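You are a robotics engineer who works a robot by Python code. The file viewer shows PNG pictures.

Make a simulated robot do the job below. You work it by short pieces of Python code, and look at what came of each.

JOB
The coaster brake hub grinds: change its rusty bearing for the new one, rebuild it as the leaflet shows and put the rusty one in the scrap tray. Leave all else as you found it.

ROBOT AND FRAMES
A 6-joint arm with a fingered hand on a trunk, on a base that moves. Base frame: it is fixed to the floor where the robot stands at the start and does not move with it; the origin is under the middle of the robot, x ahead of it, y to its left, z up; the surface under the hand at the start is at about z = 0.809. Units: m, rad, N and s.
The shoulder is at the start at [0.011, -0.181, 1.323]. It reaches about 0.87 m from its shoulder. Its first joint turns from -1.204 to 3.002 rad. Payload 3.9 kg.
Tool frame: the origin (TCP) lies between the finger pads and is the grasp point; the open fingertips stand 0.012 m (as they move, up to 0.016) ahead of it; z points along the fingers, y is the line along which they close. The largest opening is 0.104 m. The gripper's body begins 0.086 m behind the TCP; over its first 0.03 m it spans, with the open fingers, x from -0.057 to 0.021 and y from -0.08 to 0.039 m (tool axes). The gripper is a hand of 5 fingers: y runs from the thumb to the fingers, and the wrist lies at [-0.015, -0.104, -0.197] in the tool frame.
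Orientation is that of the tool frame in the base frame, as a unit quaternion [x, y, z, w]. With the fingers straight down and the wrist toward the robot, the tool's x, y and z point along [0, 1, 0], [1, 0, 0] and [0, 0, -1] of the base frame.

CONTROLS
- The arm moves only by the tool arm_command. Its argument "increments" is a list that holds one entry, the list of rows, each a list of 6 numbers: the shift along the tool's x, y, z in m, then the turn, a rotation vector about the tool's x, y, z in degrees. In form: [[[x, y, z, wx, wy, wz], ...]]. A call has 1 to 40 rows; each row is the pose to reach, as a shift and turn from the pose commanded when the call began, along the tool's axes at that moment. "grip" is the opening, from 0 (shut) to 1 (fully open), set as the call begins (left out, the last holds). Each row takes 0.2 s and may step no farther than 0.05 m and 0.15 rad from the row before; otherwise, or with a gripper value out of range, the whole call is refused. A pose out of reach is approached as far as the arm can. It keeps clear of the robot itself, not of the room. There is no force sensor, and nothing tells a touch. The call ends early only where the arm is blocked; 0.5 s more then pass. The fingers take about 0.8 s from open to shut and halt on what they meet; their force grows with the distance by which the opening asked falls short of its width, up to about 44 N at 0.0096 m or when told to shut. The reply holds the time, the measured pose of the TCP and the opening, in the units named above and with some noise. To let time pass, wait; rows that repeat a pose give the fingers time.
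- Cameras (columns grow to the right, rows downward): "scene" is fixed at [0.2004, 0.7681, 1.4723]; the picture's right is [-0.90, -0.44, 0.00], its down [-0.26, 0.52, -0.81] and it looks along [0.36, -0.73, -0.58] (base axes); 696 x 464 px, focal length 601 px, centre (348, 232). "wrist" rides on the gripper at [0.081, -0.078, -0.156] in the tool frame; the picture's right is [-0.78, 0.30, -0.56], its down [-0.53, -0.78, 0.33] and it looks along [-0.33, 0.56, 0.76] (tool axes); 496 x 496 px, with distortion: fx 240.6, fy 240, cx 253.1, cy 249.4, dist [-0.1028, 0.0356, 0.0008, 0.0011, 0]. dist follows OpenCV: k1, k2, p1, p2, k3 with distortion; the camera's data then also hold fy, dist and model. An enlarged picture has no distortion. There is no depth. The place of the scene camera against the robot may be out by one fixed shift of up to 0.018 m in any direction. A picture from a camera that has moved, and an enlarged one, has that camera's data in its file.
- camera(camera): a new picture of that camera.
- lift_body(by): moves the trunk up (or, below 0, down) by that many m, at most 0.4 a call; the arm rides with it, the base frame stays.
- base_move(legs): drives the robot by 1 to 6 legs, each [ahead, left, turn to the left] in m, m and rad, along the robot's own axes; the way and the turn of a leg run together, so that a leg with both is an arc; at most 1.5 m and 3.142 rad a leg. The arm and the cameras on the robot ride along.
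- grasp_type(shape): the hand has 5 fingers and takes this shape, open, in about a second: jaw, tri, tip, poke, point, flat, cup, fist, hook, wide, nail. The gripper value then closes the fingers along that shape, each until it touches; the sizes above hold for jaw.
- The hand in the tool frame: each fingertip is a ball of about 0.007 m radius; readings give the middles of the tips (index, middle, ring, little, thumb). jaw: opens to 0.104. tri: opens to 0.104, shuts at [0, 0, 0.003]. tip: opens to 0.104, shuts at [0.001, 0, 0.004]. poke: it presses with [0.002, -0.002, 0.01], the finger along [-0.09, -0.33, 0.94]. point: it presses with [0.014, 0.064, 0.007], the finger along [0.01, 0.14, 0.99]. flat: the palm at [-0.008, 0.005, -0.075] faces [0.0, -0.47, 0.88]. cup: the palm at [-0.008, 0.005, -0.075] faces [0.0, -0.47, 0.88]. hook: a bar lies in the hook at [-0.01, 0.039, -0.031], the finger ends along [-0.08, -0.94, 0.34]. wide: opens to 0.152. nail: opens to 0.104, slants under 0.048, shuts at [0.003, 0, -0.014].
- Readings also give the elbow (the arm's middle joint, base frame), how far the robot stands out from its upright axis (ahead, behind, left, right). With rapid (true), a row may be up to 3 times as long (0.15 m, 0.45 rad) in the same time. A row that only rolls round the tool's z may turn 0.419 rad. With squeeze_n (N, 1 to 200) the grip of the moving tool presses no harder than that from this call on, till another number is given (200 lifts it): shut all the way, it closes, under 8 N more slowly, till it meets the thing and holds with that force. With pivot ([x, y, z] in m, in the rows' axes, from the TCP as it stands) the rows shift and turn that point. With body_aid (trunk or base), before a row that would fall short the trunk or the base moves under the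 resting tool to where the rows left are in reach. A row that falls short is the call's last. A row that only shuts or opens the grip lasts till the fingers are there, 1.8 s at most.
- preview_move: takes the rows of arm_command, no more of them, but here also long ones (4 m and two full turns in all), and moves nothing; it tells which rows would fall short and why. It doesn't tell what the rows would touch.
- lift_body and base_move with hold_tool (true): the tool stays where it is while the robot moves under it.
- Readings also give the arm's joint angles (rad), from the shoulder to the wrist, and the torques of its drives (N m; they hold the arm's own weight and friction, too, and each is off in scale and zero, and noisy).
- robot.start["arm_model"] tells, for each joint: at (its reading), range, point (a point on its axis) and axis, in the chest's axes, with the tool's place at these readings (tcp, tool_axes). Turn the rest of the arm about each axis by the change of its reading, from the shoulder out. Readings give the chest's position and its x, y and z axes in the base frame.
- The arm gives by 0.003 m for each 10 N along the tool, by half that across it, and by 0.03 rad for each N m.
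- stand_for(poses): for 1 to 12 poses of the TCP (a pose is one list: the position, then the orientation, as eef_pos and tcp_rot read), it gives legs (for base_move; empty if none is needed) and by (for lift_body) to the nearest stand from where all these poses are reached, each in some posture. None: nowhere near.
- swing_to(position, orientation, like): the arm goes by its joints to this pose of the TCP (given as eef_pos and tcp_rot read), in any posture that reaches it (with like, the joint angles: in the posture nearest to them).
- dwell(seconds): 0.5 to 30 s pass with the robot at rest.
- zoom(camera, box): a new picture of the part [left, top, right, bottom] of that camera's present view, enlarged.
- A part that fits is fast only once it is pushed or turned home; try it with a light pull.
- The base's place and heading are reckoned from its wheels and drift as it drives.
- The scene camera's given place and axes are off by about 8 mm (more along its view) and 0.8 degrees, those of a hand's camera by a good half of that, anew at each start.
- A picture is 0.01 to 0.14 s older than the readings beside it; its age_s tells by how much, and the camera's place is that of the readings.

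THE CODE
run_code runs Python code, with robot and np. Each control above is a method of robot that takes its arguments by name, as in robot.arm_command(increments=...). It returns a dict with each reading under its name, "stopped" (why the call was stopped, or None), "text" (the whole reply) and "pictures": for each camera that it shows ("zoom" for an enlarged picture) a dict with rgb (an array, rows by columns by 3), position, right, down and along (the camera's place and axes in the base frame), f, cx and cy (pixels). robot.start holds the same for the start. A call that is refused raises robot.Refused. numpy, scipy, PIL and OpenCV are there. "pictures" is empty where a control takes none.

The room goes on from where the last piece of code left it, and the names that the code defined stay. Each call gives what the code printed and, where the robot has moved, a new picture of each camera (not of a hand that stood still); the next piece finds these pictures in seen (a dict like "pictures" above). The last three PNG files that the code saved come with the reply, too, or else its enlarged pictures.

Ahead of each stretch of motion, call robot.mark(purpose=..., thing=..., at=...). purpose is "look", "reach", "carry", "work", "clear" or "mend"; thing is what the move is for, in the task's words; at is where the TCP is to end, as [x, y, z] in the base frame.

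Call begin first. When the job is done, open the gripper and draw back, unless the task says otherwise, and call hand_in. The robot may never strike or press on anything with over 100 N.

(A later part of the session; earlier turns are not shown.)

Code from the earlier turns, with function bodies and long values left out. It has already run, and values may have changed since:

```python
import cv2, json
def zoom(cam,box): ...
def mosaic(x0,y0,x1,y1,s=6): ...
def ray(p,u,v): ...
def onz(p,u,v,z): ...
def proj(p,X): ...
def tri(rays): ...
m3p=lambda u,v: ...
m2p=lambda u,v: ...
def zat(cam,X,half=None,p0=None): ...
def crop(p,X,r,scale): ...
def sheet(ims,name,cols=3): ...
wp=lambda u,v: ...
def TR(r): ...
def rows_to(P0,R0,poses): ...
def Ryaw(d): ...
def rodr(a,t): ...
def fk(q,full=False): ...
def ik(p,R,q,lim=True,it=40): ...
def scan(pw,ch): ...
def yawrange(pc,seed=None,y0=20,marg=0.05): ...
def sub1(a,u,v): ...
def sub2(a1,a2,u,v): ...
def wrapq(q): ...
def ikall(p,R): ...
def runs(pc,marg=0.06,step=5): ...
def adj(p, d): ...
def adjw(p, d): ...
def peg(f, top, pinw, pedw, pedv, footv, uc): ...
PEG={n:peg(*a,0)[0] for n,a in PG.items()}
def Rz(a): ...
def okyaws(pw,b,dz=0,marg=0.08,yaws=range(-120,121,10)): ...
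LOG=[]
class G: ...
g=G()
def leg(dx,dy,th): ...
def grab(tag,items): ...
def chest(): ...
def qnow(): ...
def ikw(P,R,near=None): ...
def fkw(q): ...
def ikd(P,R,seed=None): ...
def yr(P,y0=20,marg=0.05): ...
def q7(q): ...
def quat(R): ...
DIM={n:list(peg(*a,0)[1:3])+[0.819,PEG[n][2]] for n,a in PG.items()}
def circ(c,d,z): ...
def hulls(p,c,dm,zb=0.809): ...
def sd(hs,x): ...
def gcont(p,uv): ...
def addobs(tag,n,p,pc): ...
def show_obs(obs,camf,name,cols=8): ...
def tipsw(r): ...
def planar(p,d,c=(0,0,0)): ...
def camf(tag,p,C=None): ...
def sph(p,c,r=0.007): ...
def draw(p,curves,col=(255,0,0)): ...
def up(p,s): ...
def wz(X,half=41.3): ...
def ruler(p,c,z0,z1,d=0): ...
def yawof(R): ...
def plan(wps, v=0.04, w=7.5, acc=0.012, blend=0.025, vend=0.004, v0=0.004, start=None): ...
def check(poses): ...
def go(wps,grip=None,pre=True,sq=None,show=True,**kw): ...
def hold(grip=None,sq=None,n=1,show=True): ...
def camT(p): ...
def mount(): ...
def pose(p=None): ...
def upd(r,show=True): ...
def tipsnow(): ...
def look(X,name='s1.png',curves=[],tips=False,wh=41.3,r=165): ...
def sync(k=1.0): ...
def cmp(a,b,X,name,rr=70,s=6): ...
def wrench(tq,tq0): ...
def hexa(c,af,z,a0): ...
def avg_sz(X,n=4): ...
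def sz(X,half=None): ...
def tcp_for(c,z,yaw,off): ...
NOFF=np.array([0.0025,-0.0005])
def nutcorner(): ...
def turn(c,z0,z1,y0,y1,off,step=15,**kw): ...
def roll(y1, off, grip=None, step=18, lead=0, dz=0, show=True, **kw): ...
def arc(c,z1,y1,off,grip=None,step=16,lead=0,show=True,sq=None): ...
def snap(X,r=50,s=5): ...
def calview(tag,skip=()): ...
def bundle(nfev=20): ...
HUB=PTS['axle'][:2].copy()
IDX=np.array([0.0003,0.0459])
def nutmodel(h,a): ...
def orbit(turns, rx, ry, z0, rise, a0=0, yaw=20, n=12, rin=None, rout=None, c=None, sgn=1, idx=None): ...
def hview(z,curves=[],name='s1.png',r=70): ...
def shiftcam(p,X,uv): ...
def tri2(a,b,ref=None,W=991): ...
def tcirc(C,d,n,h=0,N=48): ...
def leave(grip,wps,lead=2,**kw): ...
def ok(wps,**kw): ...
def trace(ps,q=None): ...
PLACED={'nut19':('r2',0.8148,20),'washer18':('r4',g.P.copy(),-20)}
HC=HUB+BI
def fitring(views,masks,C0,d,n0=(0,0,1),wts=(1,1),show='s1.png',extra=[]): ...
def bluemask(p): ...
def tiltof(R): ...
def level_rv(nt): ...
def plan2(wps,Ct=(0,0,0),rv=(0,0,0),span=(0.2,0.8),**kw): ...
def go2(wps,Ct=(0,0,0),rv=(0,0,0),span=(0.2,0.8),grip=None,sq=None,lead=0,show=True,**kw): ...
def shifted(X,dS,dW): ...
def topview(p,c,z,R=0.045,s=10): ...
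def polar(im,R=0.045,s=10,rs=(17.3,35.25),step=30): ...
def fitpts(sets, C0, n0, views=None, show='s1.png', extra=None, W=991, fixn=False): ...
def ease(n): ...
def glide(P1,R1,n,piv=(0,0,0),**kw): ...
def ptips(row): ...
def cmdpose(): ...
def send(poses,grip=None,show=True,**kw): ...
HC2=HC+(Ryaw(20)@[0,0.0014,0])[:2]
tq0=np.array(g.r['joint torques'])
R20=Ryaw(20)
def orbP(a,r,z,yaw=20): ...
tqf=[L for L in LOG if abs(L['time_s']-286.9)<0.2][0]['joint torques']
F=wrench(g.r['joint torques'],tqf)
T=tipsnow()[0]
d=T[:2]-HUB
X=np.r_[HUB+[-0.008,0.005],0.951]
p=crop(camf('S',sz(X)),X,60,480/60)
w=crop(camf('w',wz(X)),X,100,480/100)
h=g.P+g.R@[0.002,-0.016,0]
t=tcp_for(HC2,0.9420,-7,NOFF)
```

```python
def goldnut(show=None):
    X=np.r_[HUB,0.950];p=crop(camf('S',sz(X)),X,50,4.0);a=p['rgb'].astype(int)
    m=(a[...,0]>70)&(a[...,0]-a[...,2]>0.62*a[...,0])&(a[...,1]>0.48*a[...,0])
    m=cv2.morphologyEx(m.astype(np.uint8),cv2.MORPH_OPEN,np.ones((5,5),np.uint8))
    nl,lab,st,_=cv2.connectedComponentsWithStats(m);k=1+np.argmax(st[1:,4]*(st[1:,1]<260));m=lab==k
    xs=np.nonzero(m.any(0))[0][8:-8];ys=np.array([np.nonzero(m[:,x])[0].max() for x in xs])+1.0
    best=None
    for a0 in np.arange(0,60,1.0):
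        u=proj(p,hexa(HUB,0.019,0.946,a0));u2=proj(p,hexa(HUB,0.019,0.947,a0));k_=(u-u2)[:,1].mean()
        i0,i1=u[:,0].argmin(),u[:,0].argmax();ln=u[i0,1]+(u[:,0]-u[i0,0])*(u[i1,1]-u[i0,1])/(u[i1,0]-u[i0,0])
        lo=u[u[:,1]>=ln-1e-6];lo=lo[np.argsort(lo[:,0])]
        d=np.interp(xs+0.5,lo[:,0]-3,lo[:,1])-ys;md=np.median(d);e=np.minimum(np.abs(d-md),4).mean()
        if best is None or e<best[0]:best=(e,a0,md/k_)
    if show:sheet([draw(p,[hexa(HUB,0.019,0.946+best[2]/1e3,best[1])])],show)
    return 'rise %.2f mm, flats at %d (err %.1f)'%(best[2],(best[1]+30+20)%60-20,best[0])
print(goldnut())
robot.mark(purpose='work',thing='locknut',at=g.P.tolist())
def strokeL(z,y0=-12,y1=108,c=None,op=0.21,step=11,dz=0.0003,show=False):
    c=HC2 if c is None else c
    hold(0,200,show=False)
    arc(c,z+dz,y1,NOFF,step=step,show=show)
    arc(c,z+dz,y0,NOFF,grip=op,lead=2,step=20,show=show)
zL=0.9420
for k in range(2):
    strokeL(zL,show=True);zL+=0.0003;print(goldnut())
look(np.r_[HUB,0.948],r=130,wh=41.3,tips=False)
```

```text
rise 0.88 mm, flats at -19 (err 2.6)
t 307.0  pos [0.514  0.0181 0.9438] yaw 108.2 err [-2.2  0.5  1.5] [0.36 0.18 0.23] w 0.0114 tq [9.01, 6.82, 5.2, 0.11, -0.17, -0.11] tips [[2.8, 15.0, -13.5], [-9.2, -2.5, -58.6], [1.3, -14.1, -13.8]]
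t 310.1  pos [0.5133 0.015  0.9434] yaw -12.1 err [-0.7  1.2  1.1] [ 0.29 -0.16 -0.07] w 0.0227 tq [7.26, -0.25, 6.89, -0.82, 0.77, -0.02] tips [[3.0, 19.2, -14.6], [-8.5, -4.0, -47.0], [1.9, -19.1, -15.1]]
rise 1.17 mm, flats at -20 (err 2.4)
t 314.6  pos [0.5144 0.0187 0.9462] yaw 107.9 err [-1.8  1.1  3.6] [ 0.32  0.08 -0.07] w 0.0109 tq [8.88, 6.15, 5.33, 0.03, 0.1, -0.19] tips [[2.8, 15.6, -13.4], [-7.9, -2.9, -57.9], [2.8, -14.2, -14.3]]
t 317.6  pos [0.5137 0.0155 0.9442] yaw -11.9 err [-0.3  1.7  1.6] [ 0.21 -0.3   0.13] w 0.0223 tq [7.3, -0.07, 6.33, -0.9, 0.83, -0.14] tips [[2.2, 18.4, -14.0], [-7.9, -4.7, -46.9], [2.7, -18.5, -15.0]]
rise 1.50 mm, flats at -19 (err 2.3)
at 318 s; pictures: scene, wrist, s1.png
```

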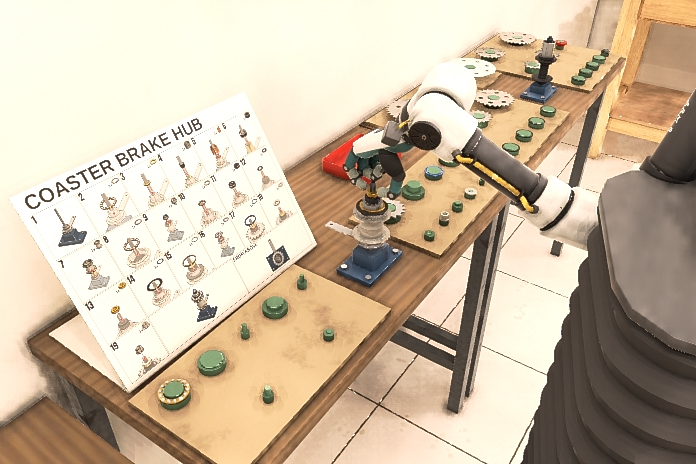

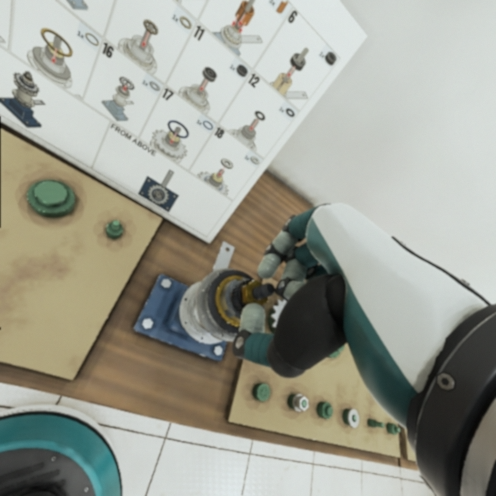

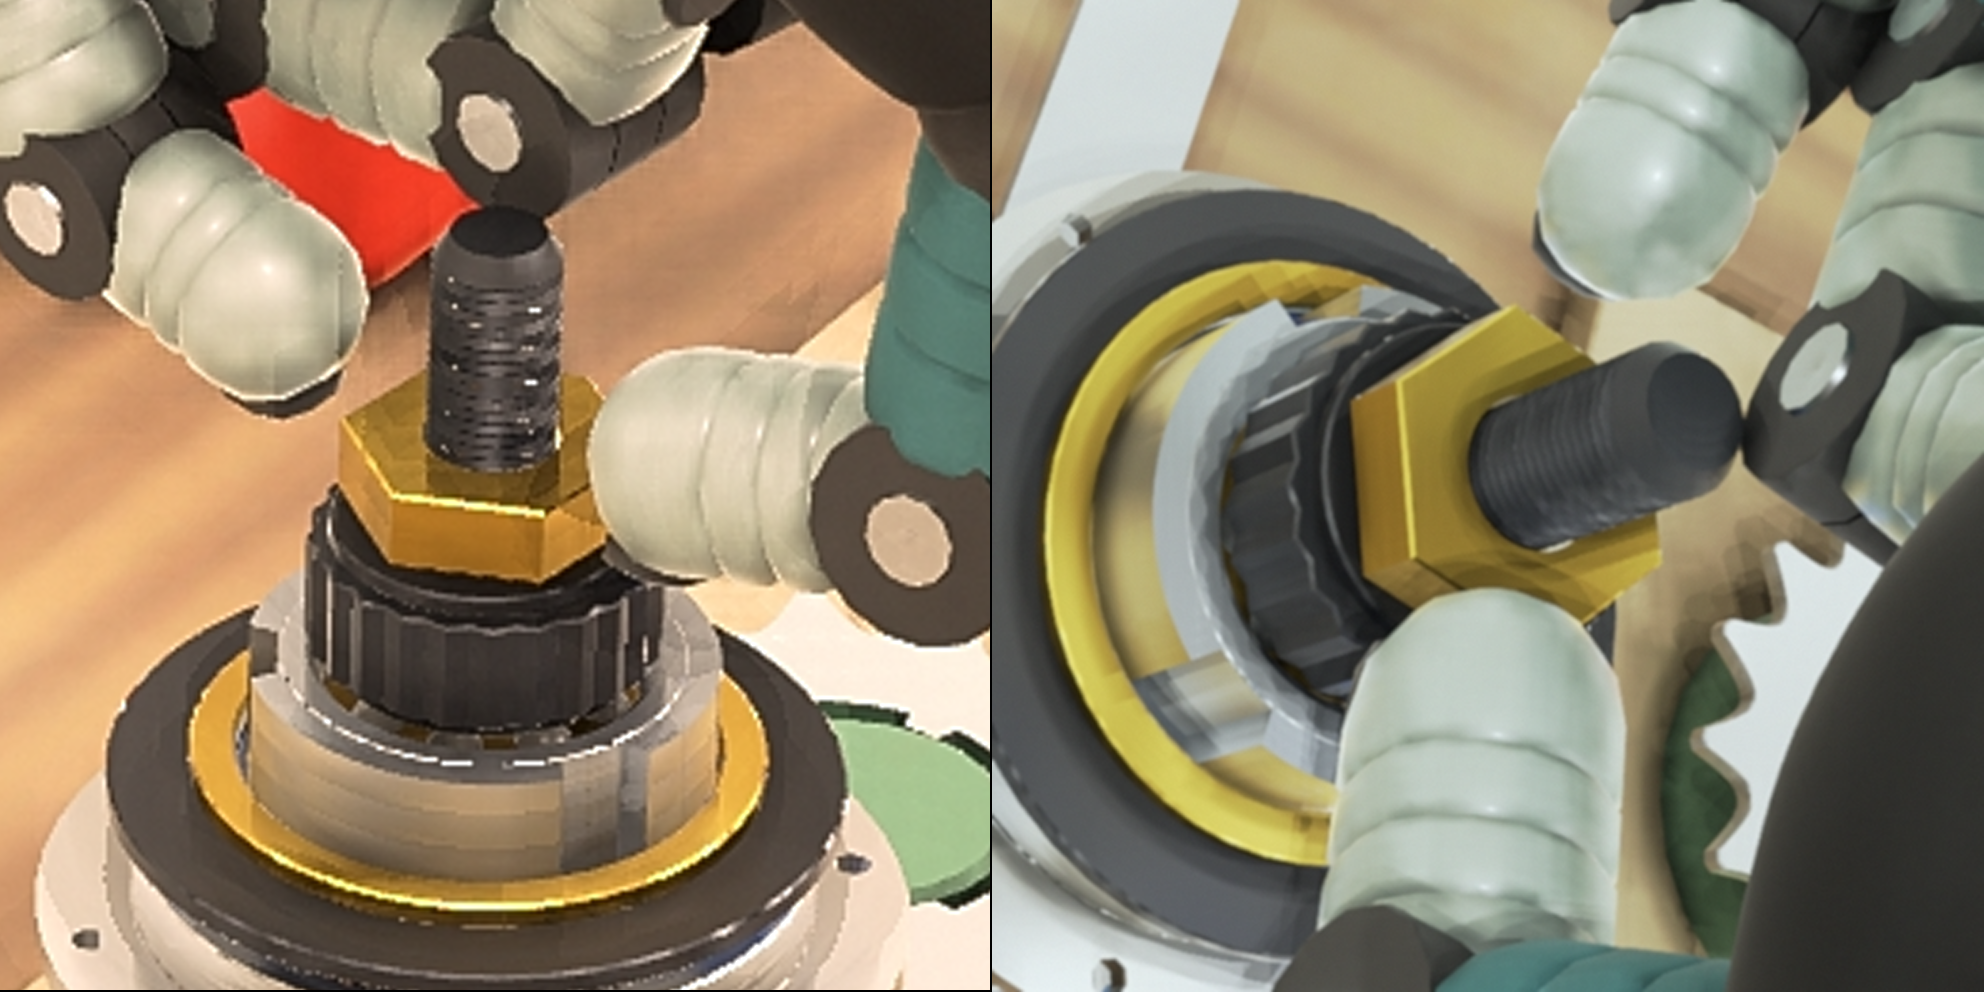

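```python
import inspect
print(g.P, yawof(g.R), zL)
print(PEG); print(DIM); print(PLACED)
```

```text
[0.514  0.0138 0.9426] -12.0 0.9425999999999999
{'R2': array([ 0.526 , -0.222 ,  0.8337]), 'R3': array([ 0.5139, -0.3112,  0.8232]), 'R4': array([ 0.5032, -0.3906,  0.8238]), 'r1': array([ 0.4425, -0.0928,  0.8225]), 'r2': array([ 0.4345, -0.1512,  0.8321]), 'r3': array([ 0.4267, -0.2095,  0.8254]), 'r4': array([ 0.4188, -0.268 ,  0.8234]), 'r5': array([ 0.4108, -0.3266,  0.8339]), 'r6': array([ 0.4029, -0.3852,  0.8268]), 'L1': array([0.5845, 0.134 , 0.8341]), 'L2': array([0.5939, 0.2036, 0.8275]), 'L3': array([0.6033, 0.2733, 0.8342]), 'L4': array([0.6126, 0.3429, 0.8248]), 'L5': array([0.6245, 0.4025, 0.8277]), 'l1': array([0.4893, 0.2176, 0.8236]), 'l2': array([0.5081, 0.3569, 0.8329]), 'R1': array([ 0.5395, -0.1229,  0.8307])}
{'R2': [np.float64(0.030081510686366445), np.float64(0.04790531041396494), np.float64(0.8194587663921142), np.float64(0.8337378546813092)], 'R3': [np.float64(0.03293096610578676), np.float64(0.03866621945065236), np.float64(0.8195412391156303), np.float64(0.8232127731213774)], 'R4': [np.float64(0.032420505375748455), np.float64(0.05195050459745889), np.float64(0.8195072323761917), np.float64(0.8238066407152679)], 'r1': [np.float64(0.00797673559056245), np.float64(0.020163157135889273), np.float64(0.8193684432093832), np.float64(0.8225298512042729)], 'r2': [np.float64(0.007382519549876206), np.float64(0.018990461497519397), np.float64(0.819431348914751), np.float64(0.8320984391728964)], 'r3': [np.float64(0.012520357967880393), np.float64(0.021893744092526146), np.float64(0.8198073087000131), np.float64(0.8253698449343457)], 'r4': [np.float64(0.008150775491390944), np.float64(0.02294497579786857), np.float64(0.8198175087338186), np.float64(0.8234130045891076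)], 'r5': [np.float64(0.006887652365413344), np.float64(0.011635831023726555), np.float64(0.8191045681910547), np.float64(0.8338925227263577)], 'r6': [np.float64(0.007549833221915736), np.float64(0.016958280568641466), np.float64(0.819151845472481), np.float64(0.8267623015752498)], 'L1': [np.float64(0.0077886249554258895), np.float64(0.01717631723912304), np.float64(0.8196129151952523), np.float64(0.8341212289033438)], 'L2': [np.float64(0.02687031184021491), np.float64(0.04090358296062156), np.float64(0.819714396878632), np.float64(0.8274510432170782)], 'L3': [np.float64(0.00775210557590472), np.float64(0.013178444955338157), np.float64(0.8198086600313977), np.float64(0.8341993641523117)], 'L4': [np.float64(0.032373635107129116), np.float64(0.03955783443532806), np.float64(0.8200910366889146), np.float64(0.8247806975069362)], 'L5': [np.float64(0.028901976250310508), np.float64(0.04224134990429997), 0.819, np.float64(0.827677627995314)], 'l1': [np.float64(0.007474997263184993), np.float64(0.0165726665515104), np.float64(0.8199567812875004), np.float64(0.8236083579314794)], 'l2': [np.float64(0.008478227214969321), np.float64(0.014724214329277703), np.float64(0.8200767891242957), np.float64(0.8328629319789677)], 'R1': [np.float64(0.029), np.float64(0.05314932264871127), np.float64(0.825710104421582), np.float64(0.8307098407777741)]}
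{'nut19': ('r2', 0.8148, 20), 'washer18': ('r4', array([ 0.4188, -0.2712,  0.815 ]), -20), 'ring17': ('R3', array([ 0.5132, -0.3196,  0.8157]), -10), 'sprocket16': ('R1', array([ 0.5421, -0.1211,  0.824 ]), 0)}
at 318 s; pictures: none, as the robot has not moved
```

```python
robot.mark(purpose="work",thing="locknut",at=[float(x) for x in g.P])
for i in range(4):
    strokeL(zL); zL+=0.00027
    print(i,goldnut(), np.round(g.mP,4))
look(np.r_[HUB,0.948],tips=True)
```

```text
0 rise 1.90 mm, flats at -13 (err 2.0) [0.5151 0.0148 0.9429]
1 rise 2.12 mm, flats at -20 (err 2.4) [0.5136 0.0151 0.9436]
2 rise 2.44 mm, flats at 38 (err 2.2) [0.5152 0.0146 0.944 ]
3 rise 2.95 mm, flats at -8 (err 1.9) [0.5121 0.0142 0.9428]
at 348 s; pictures: scene, wrist, s1.png
```

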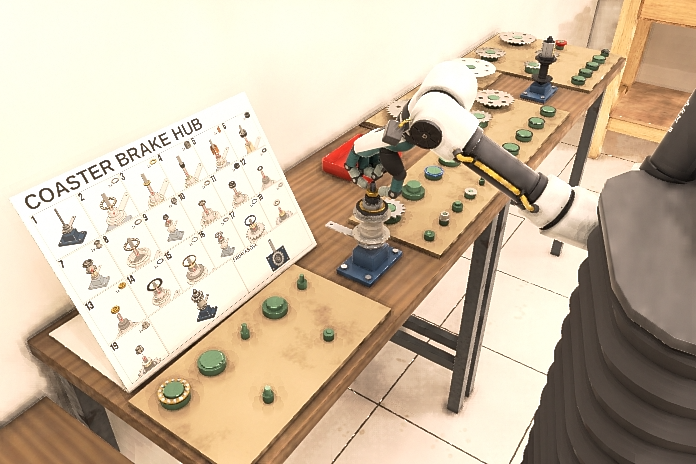

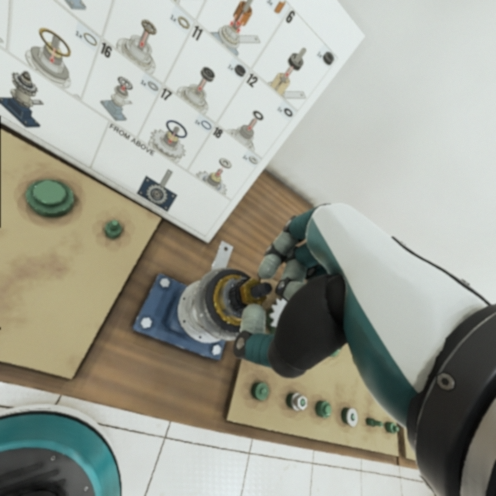

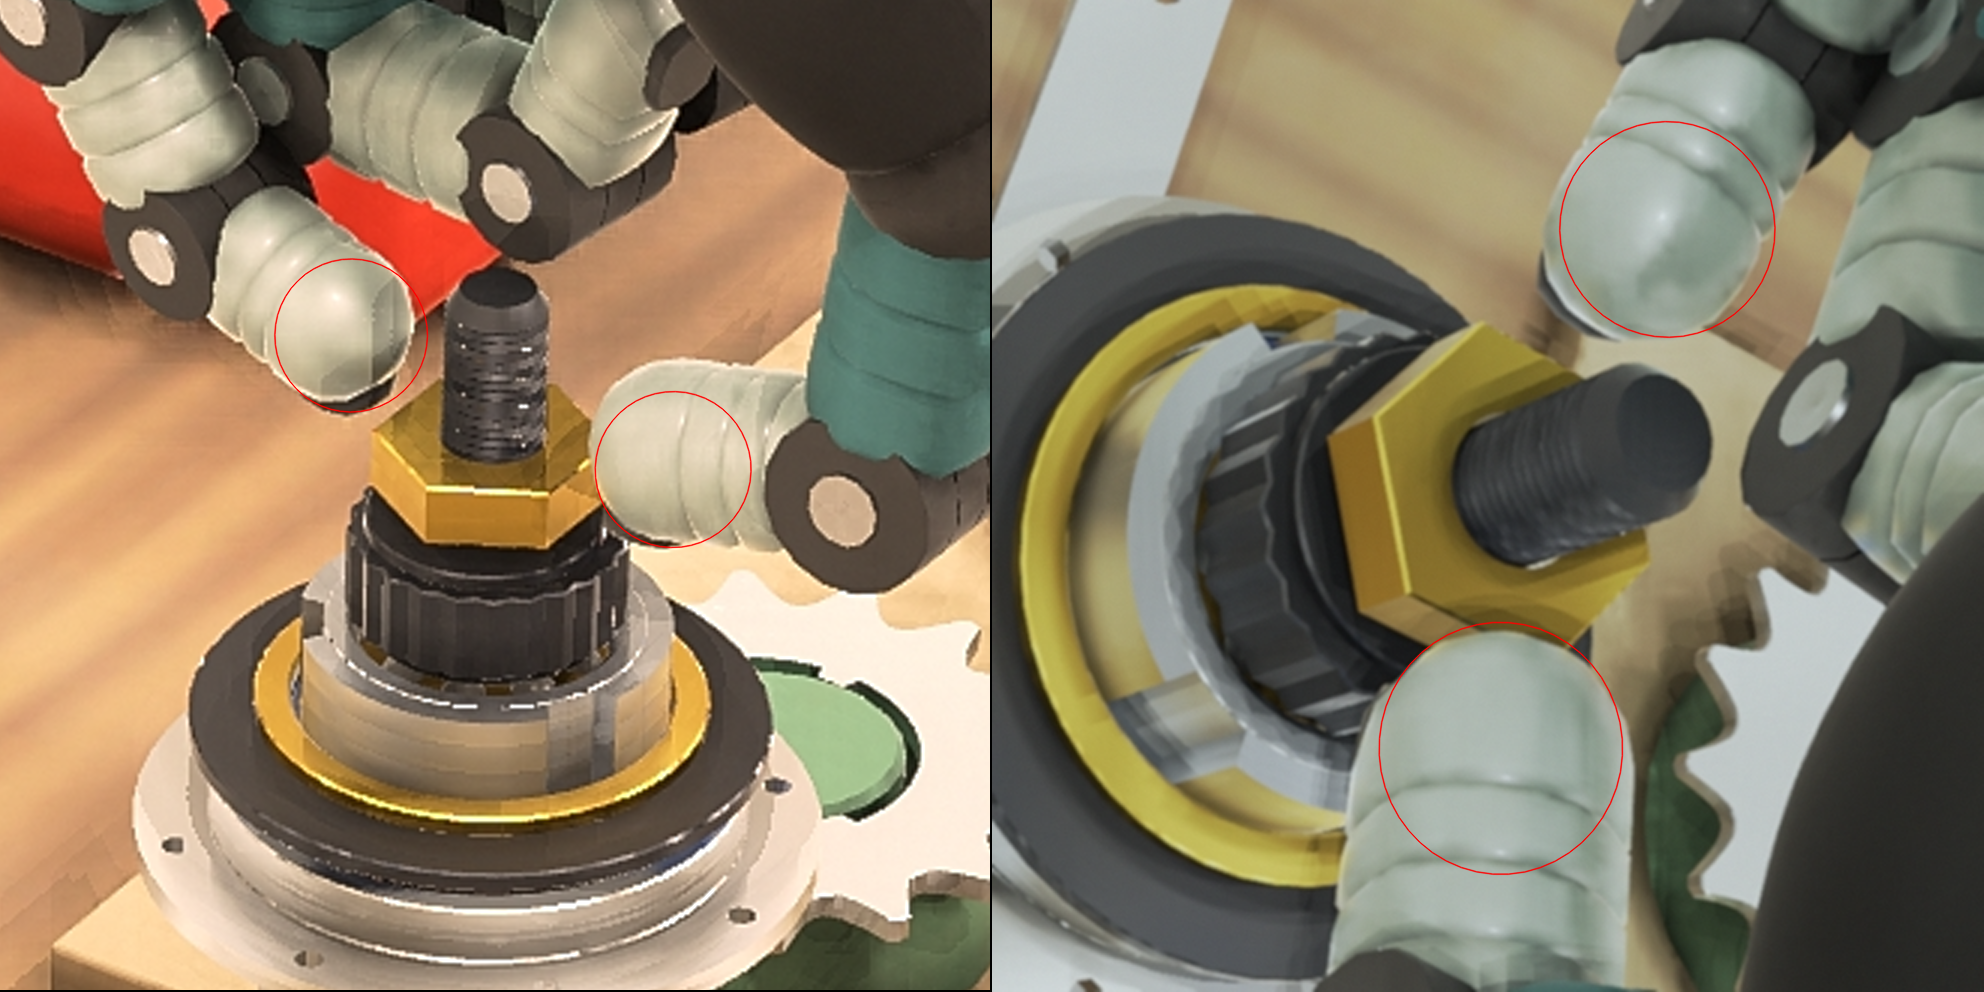

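```python
for i in range(3):
    strokeL(zL); zL+=0.0003
    print(i,goldnut(), np.round(g.mP,4))
look(np.r_[HUB,0.948],tips=True)
```

```text
0 rise 3.21 mm, flats at -18 (err 2.5) [0.5118 0.013  0.9444]
1 rise 3.52 mm, flats at -18 (err 2.4) [0.5123 0.0148 0.9444]
2 rise 3.82 mm, flats at -18 (err 2.5) [0.5144 0.013  0.9453]
at 372 s; pictures: scene, wrist, s1.png
```

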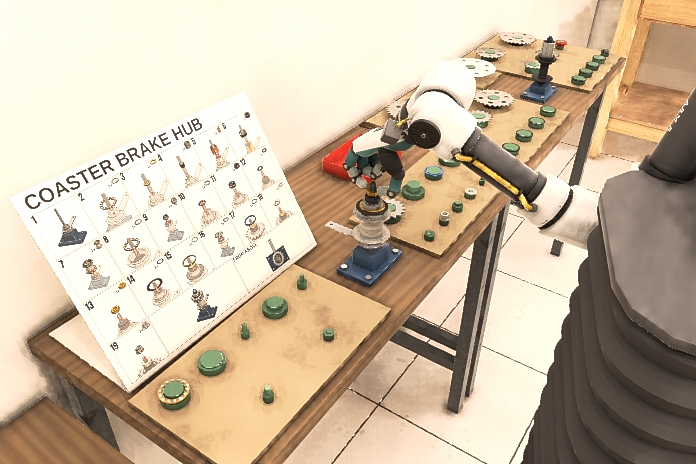

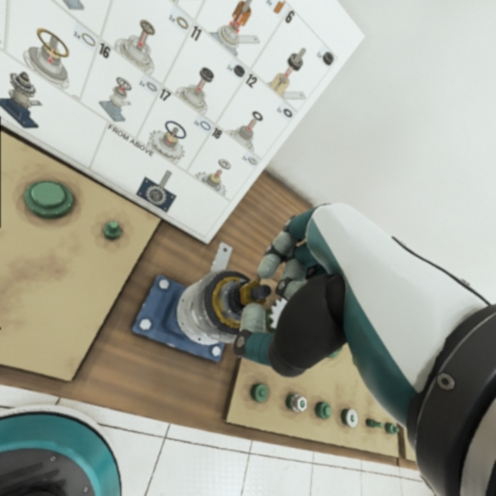

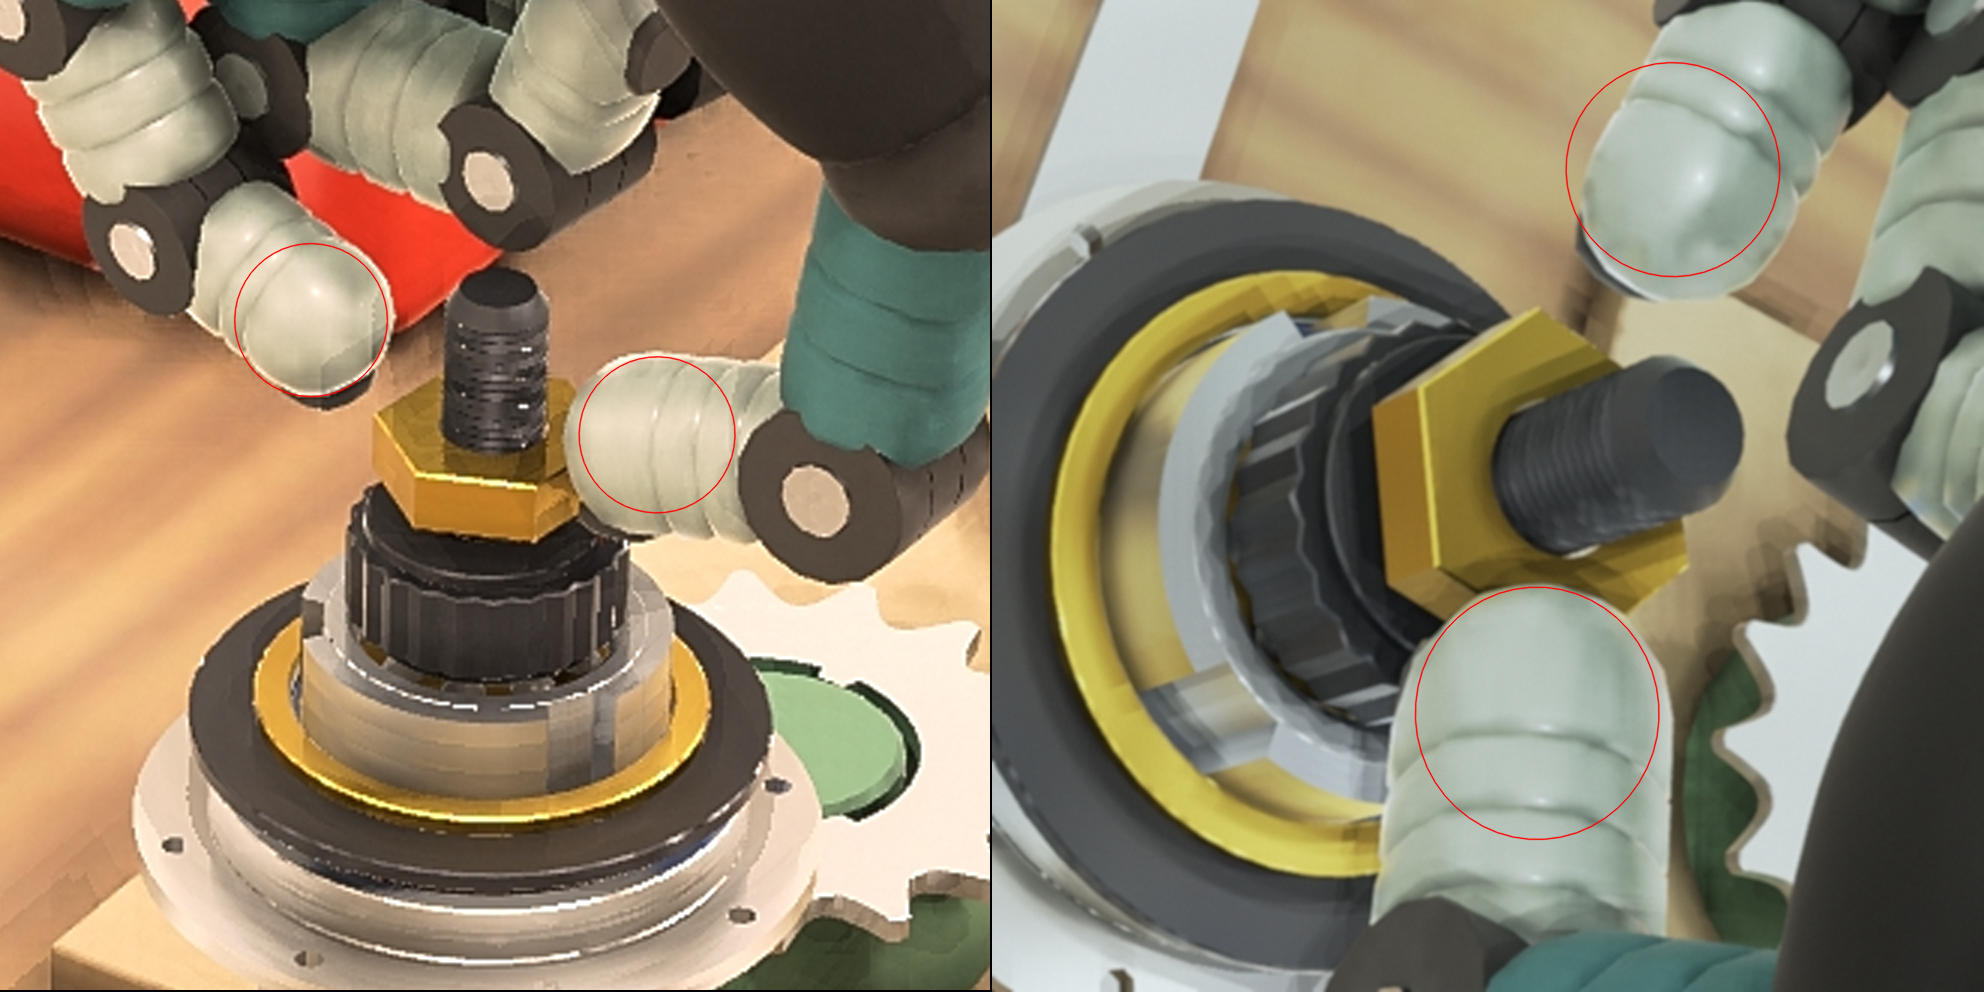

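```python
zL=0.9442
for i in range(2):
    strokeL(zL); zL+=0.0003
    print(i,goldnut(), np.round(g.mP,4))
look(np.r_[HUB,0.948],tips=True)
```

```text
0 rise 4.10 mm, flats at 38 (err 2.3) [0.5129 0.0134 0.9456]
1 rise 4.49 mm, flats at -19 (err 2.4) [0.5147 0.0139 0.9451]
at 387 s; pictures: scene, wrist, s1.png
```

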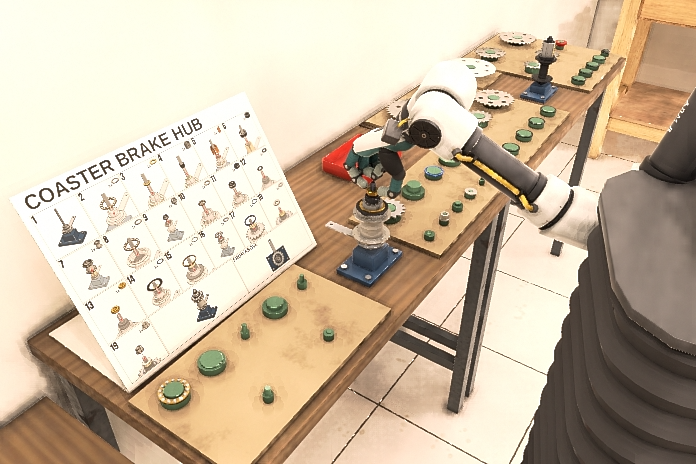

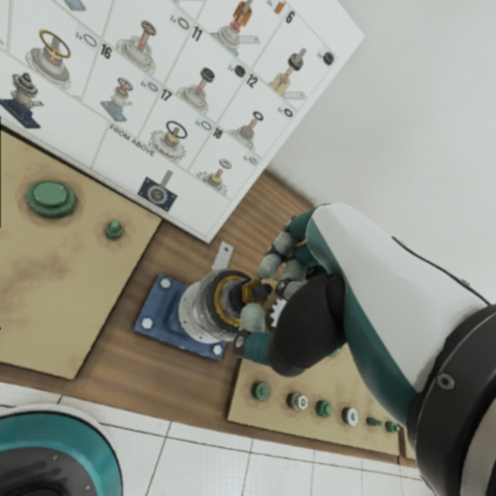

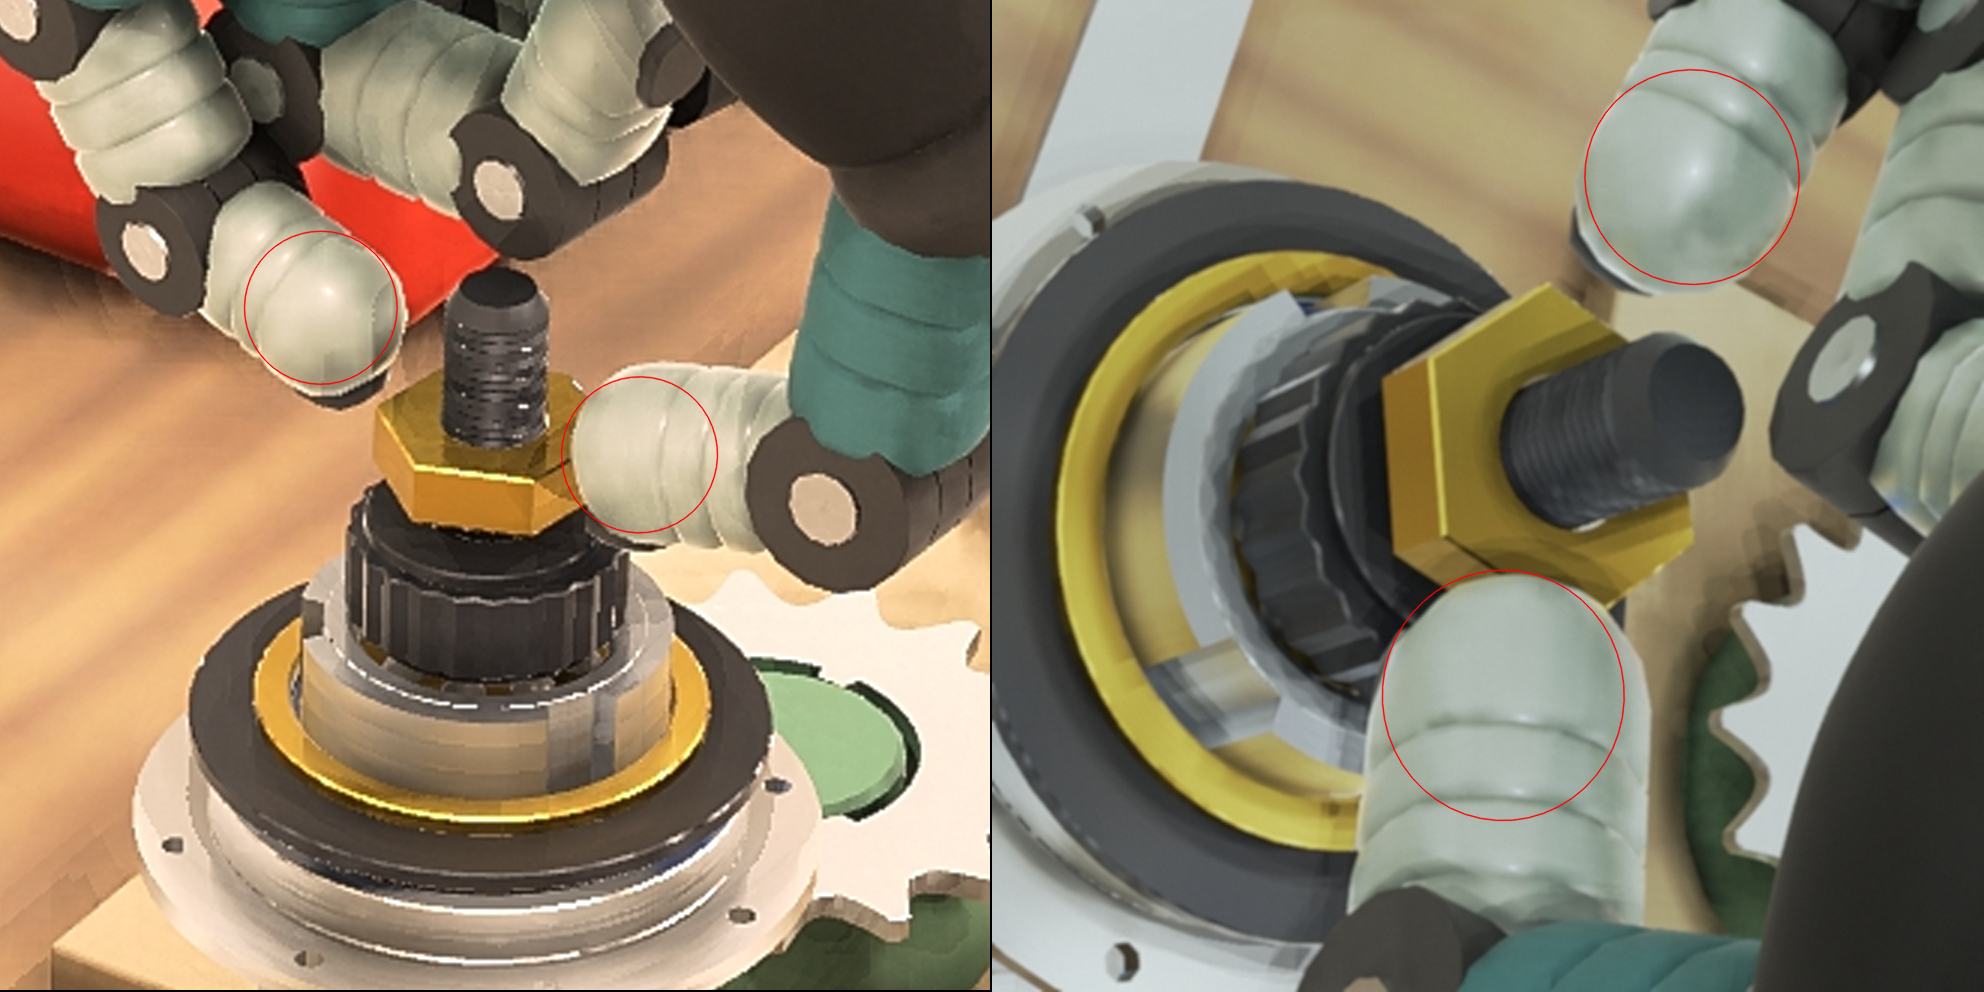

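```python
arc(HC2,0.9415,-12,NOFF,show=False)
hold(0,10)
print(np.round(tipsnow(),4))
arc(HC2,0.9420,108,NOFF,step=11)
print(np.round(tipsnow(),4)); print(goldnut())
look(np.r_[HUB,0.950],tips=True)
```

```text
t 388.5  pos [0.5141 0.0143 0.9433] yaw -11.9 err [0.1 0.5 1.8] [ 0.21 -0.04  0.06] w 0.0149 tq [6.81, 0.08, 6.95, -0.92, 0.91, -0.06] tips [[3.4, 13.8, -13.5], [-8.1, -4.2, -51.6], [3.3, -15.0, -15.3]]
[[ 0.5283  0.0147  0.9568]
 [ 0.5083  0.007   0.9949]
 [ 0.5026 -0.0089  1.0038]
 [ 0.4986 -0.0185  1.0091]
 [ 0.5001  0.0205  0.9586]]
t 391.8  pos [0.5148 0.0196 0.9429] yaw 108.1 err [-1.4  2.1  0.9] [ 0.16 -0.13  0.11] w 0.0142 tq [9.98, 7.23, 5.77, 0.04, 0.2, -0.11] tips [[3.4, 13.8, -13.5], [-7.8, -1.8, -57.9], [3.3, -15.0, -15.3]]
[[0.5073 0.0317 0.9564]
 [0.5227 0.0202 1.0008]
 [0.5399 0.0233 1.0086]
 [0.5524 0.0249 1.0141]
 [0.5163 0.0043 0.9581]]
rise 5.46 mm, flats at -18 (err 0.7)
at 392 s; pictures: scene, wrist, s1.png
```

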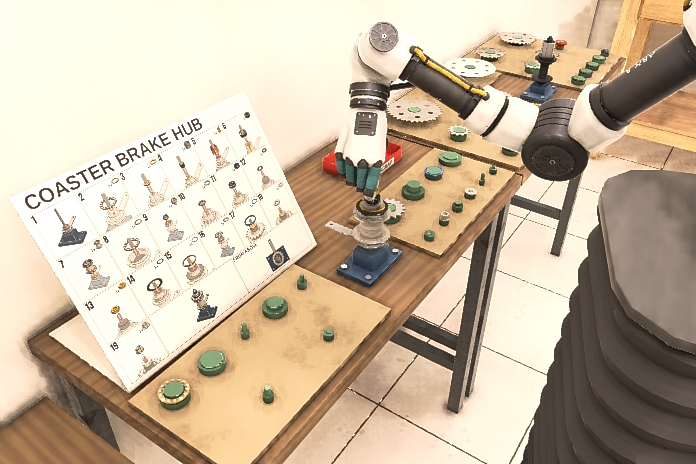

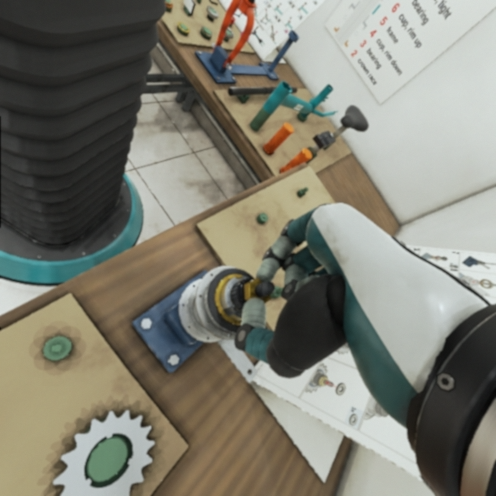

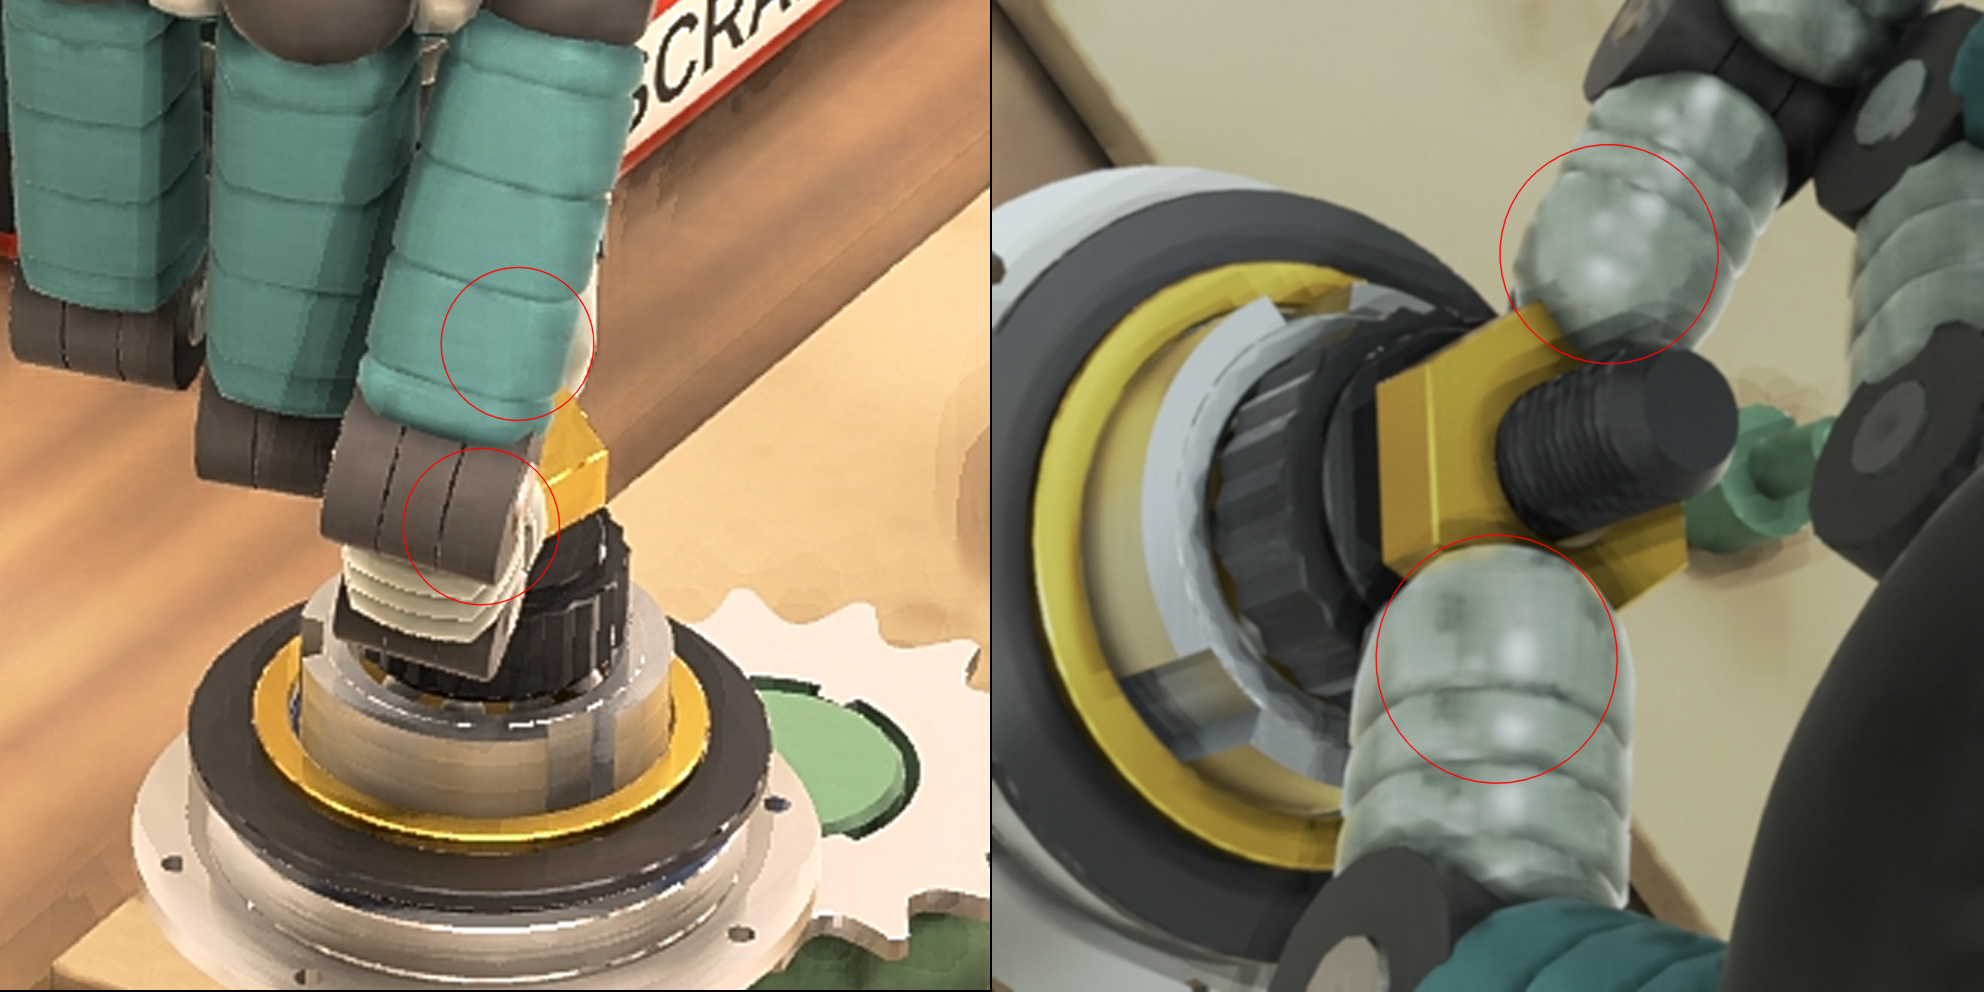

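```python
arc(HC2,0.9465,100,NOFF,step=4)
print(goldnut())
look(np.r_[HUB,0.950],tips=True)
```

```text
t 392.7  pos [0.5135 0.0183 0.9457] yaw 100.1 err [-2.8  1.1 -0.8] [0.05 0.07 0.06] w 0.0141 tq [9.3, 7.86, 6.46, 0.38, 0.38, -0.04] tips [[3.4, 13.8, -13.5], [-7.8, -1.8, -57.9], [3.3, -15.0, -15.3]]
rise 8.83 mm, flats at 36 (err 0.7)
at 393 s; pictures: scene, wrist, s1.png
```

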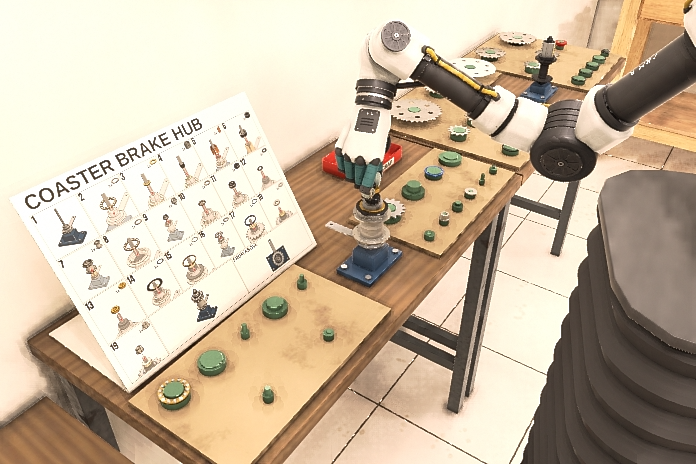

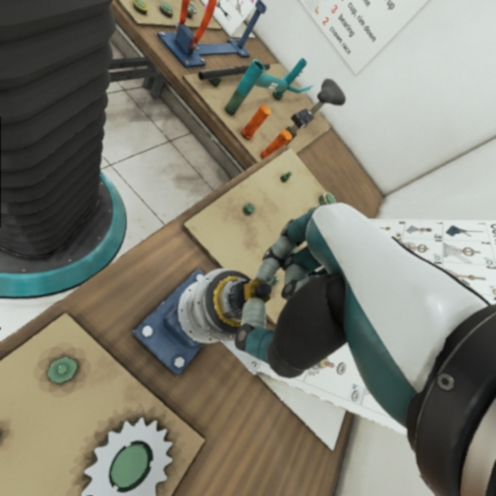

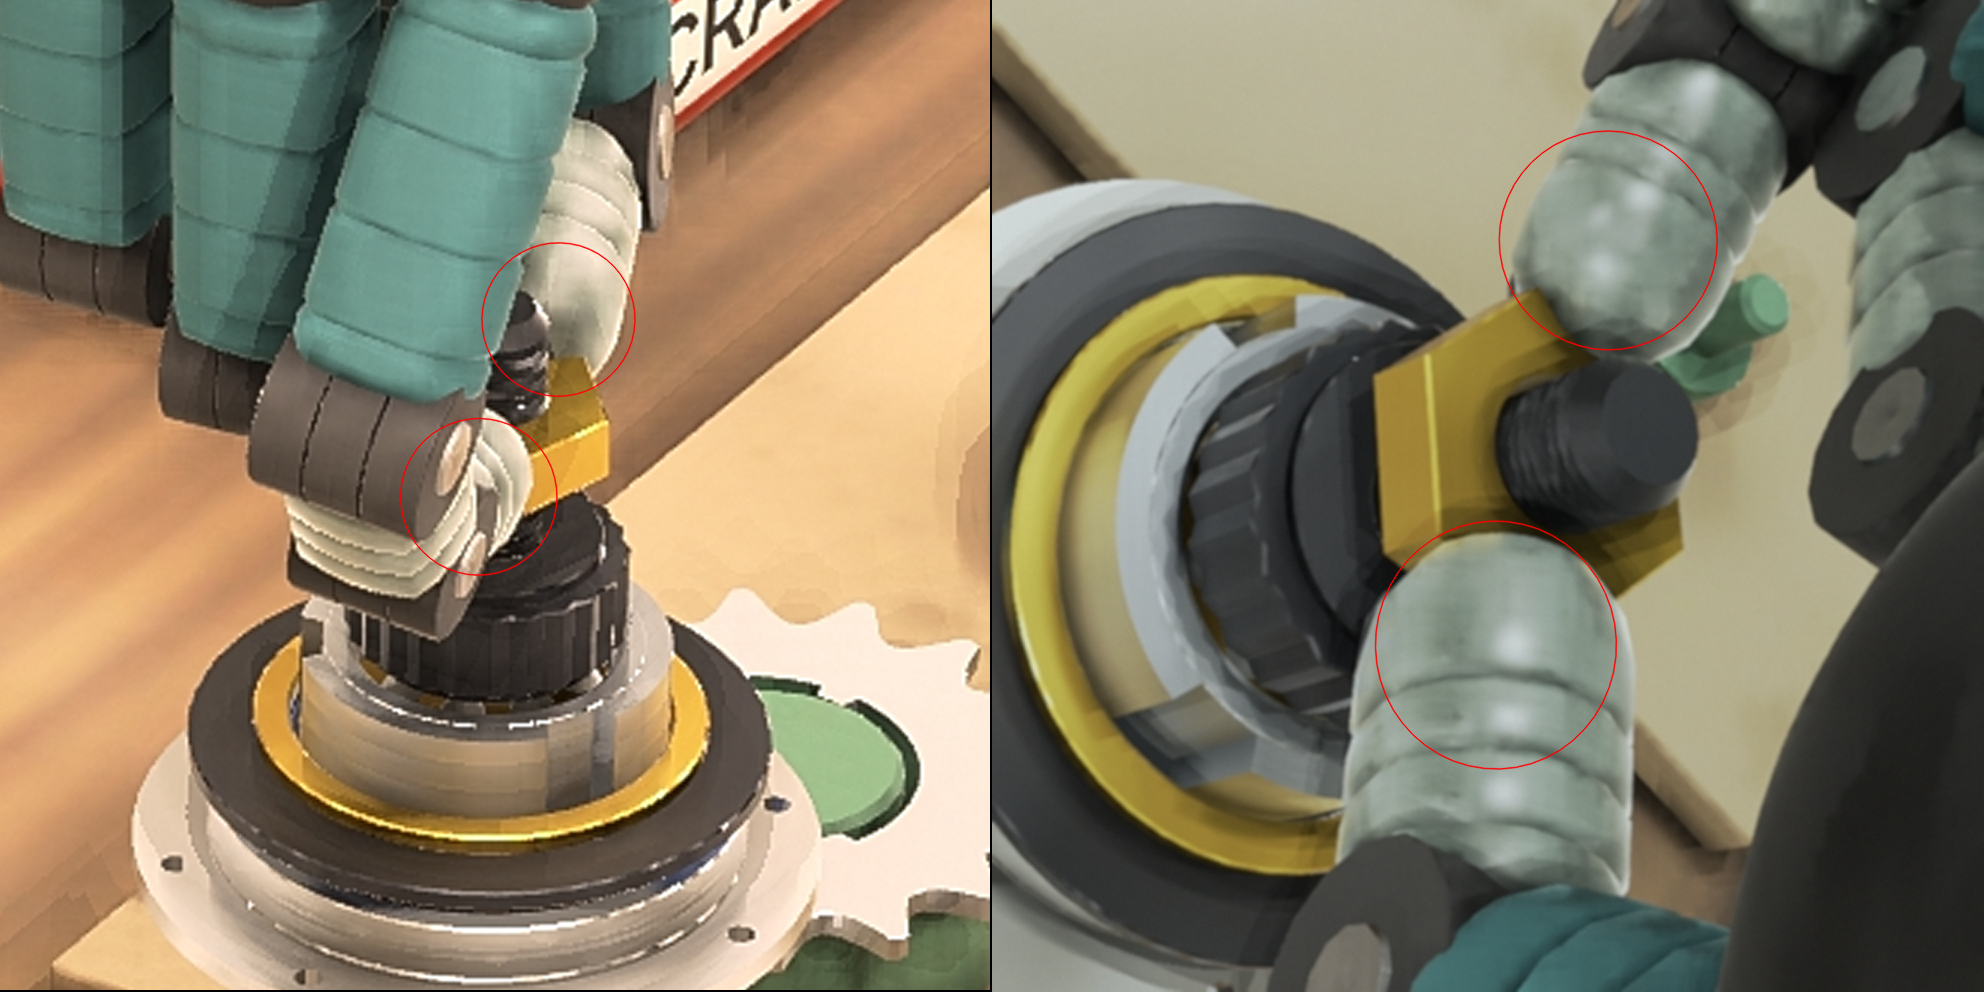

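```python
cL=HC2+np.array([-0.0018,0.0012])
P1=tcp_for(cL,0.972,85,NOFF)
robot.mark(purpose="carry",thing="locknut",at=[float(x) for x in PEG['l1']])
Pa=tcp_for(cL,0.951,98,NOFF)
go([(*Pa,98,0.02),(*P1,85,0.03)],v=0.03)
look(np.r_[HUB,0.975],tips=True)
```

```text
t 393.8  pos [0.513  0.0185 0.9715] yaw 85.2 err [-1.7  0.7 -0.5] [0.09 0.26 0.22] w 0.0127 tq [9.31, 9.04, 6.46, 0.25, 0.41, -0.03] tips [[3.3, 13.4, -13.0], [-7.8, -1.8, -57.9], [3.2, -14.3, -16.0]]
at 394 s; pictures: scene, wrist, s1.png
```

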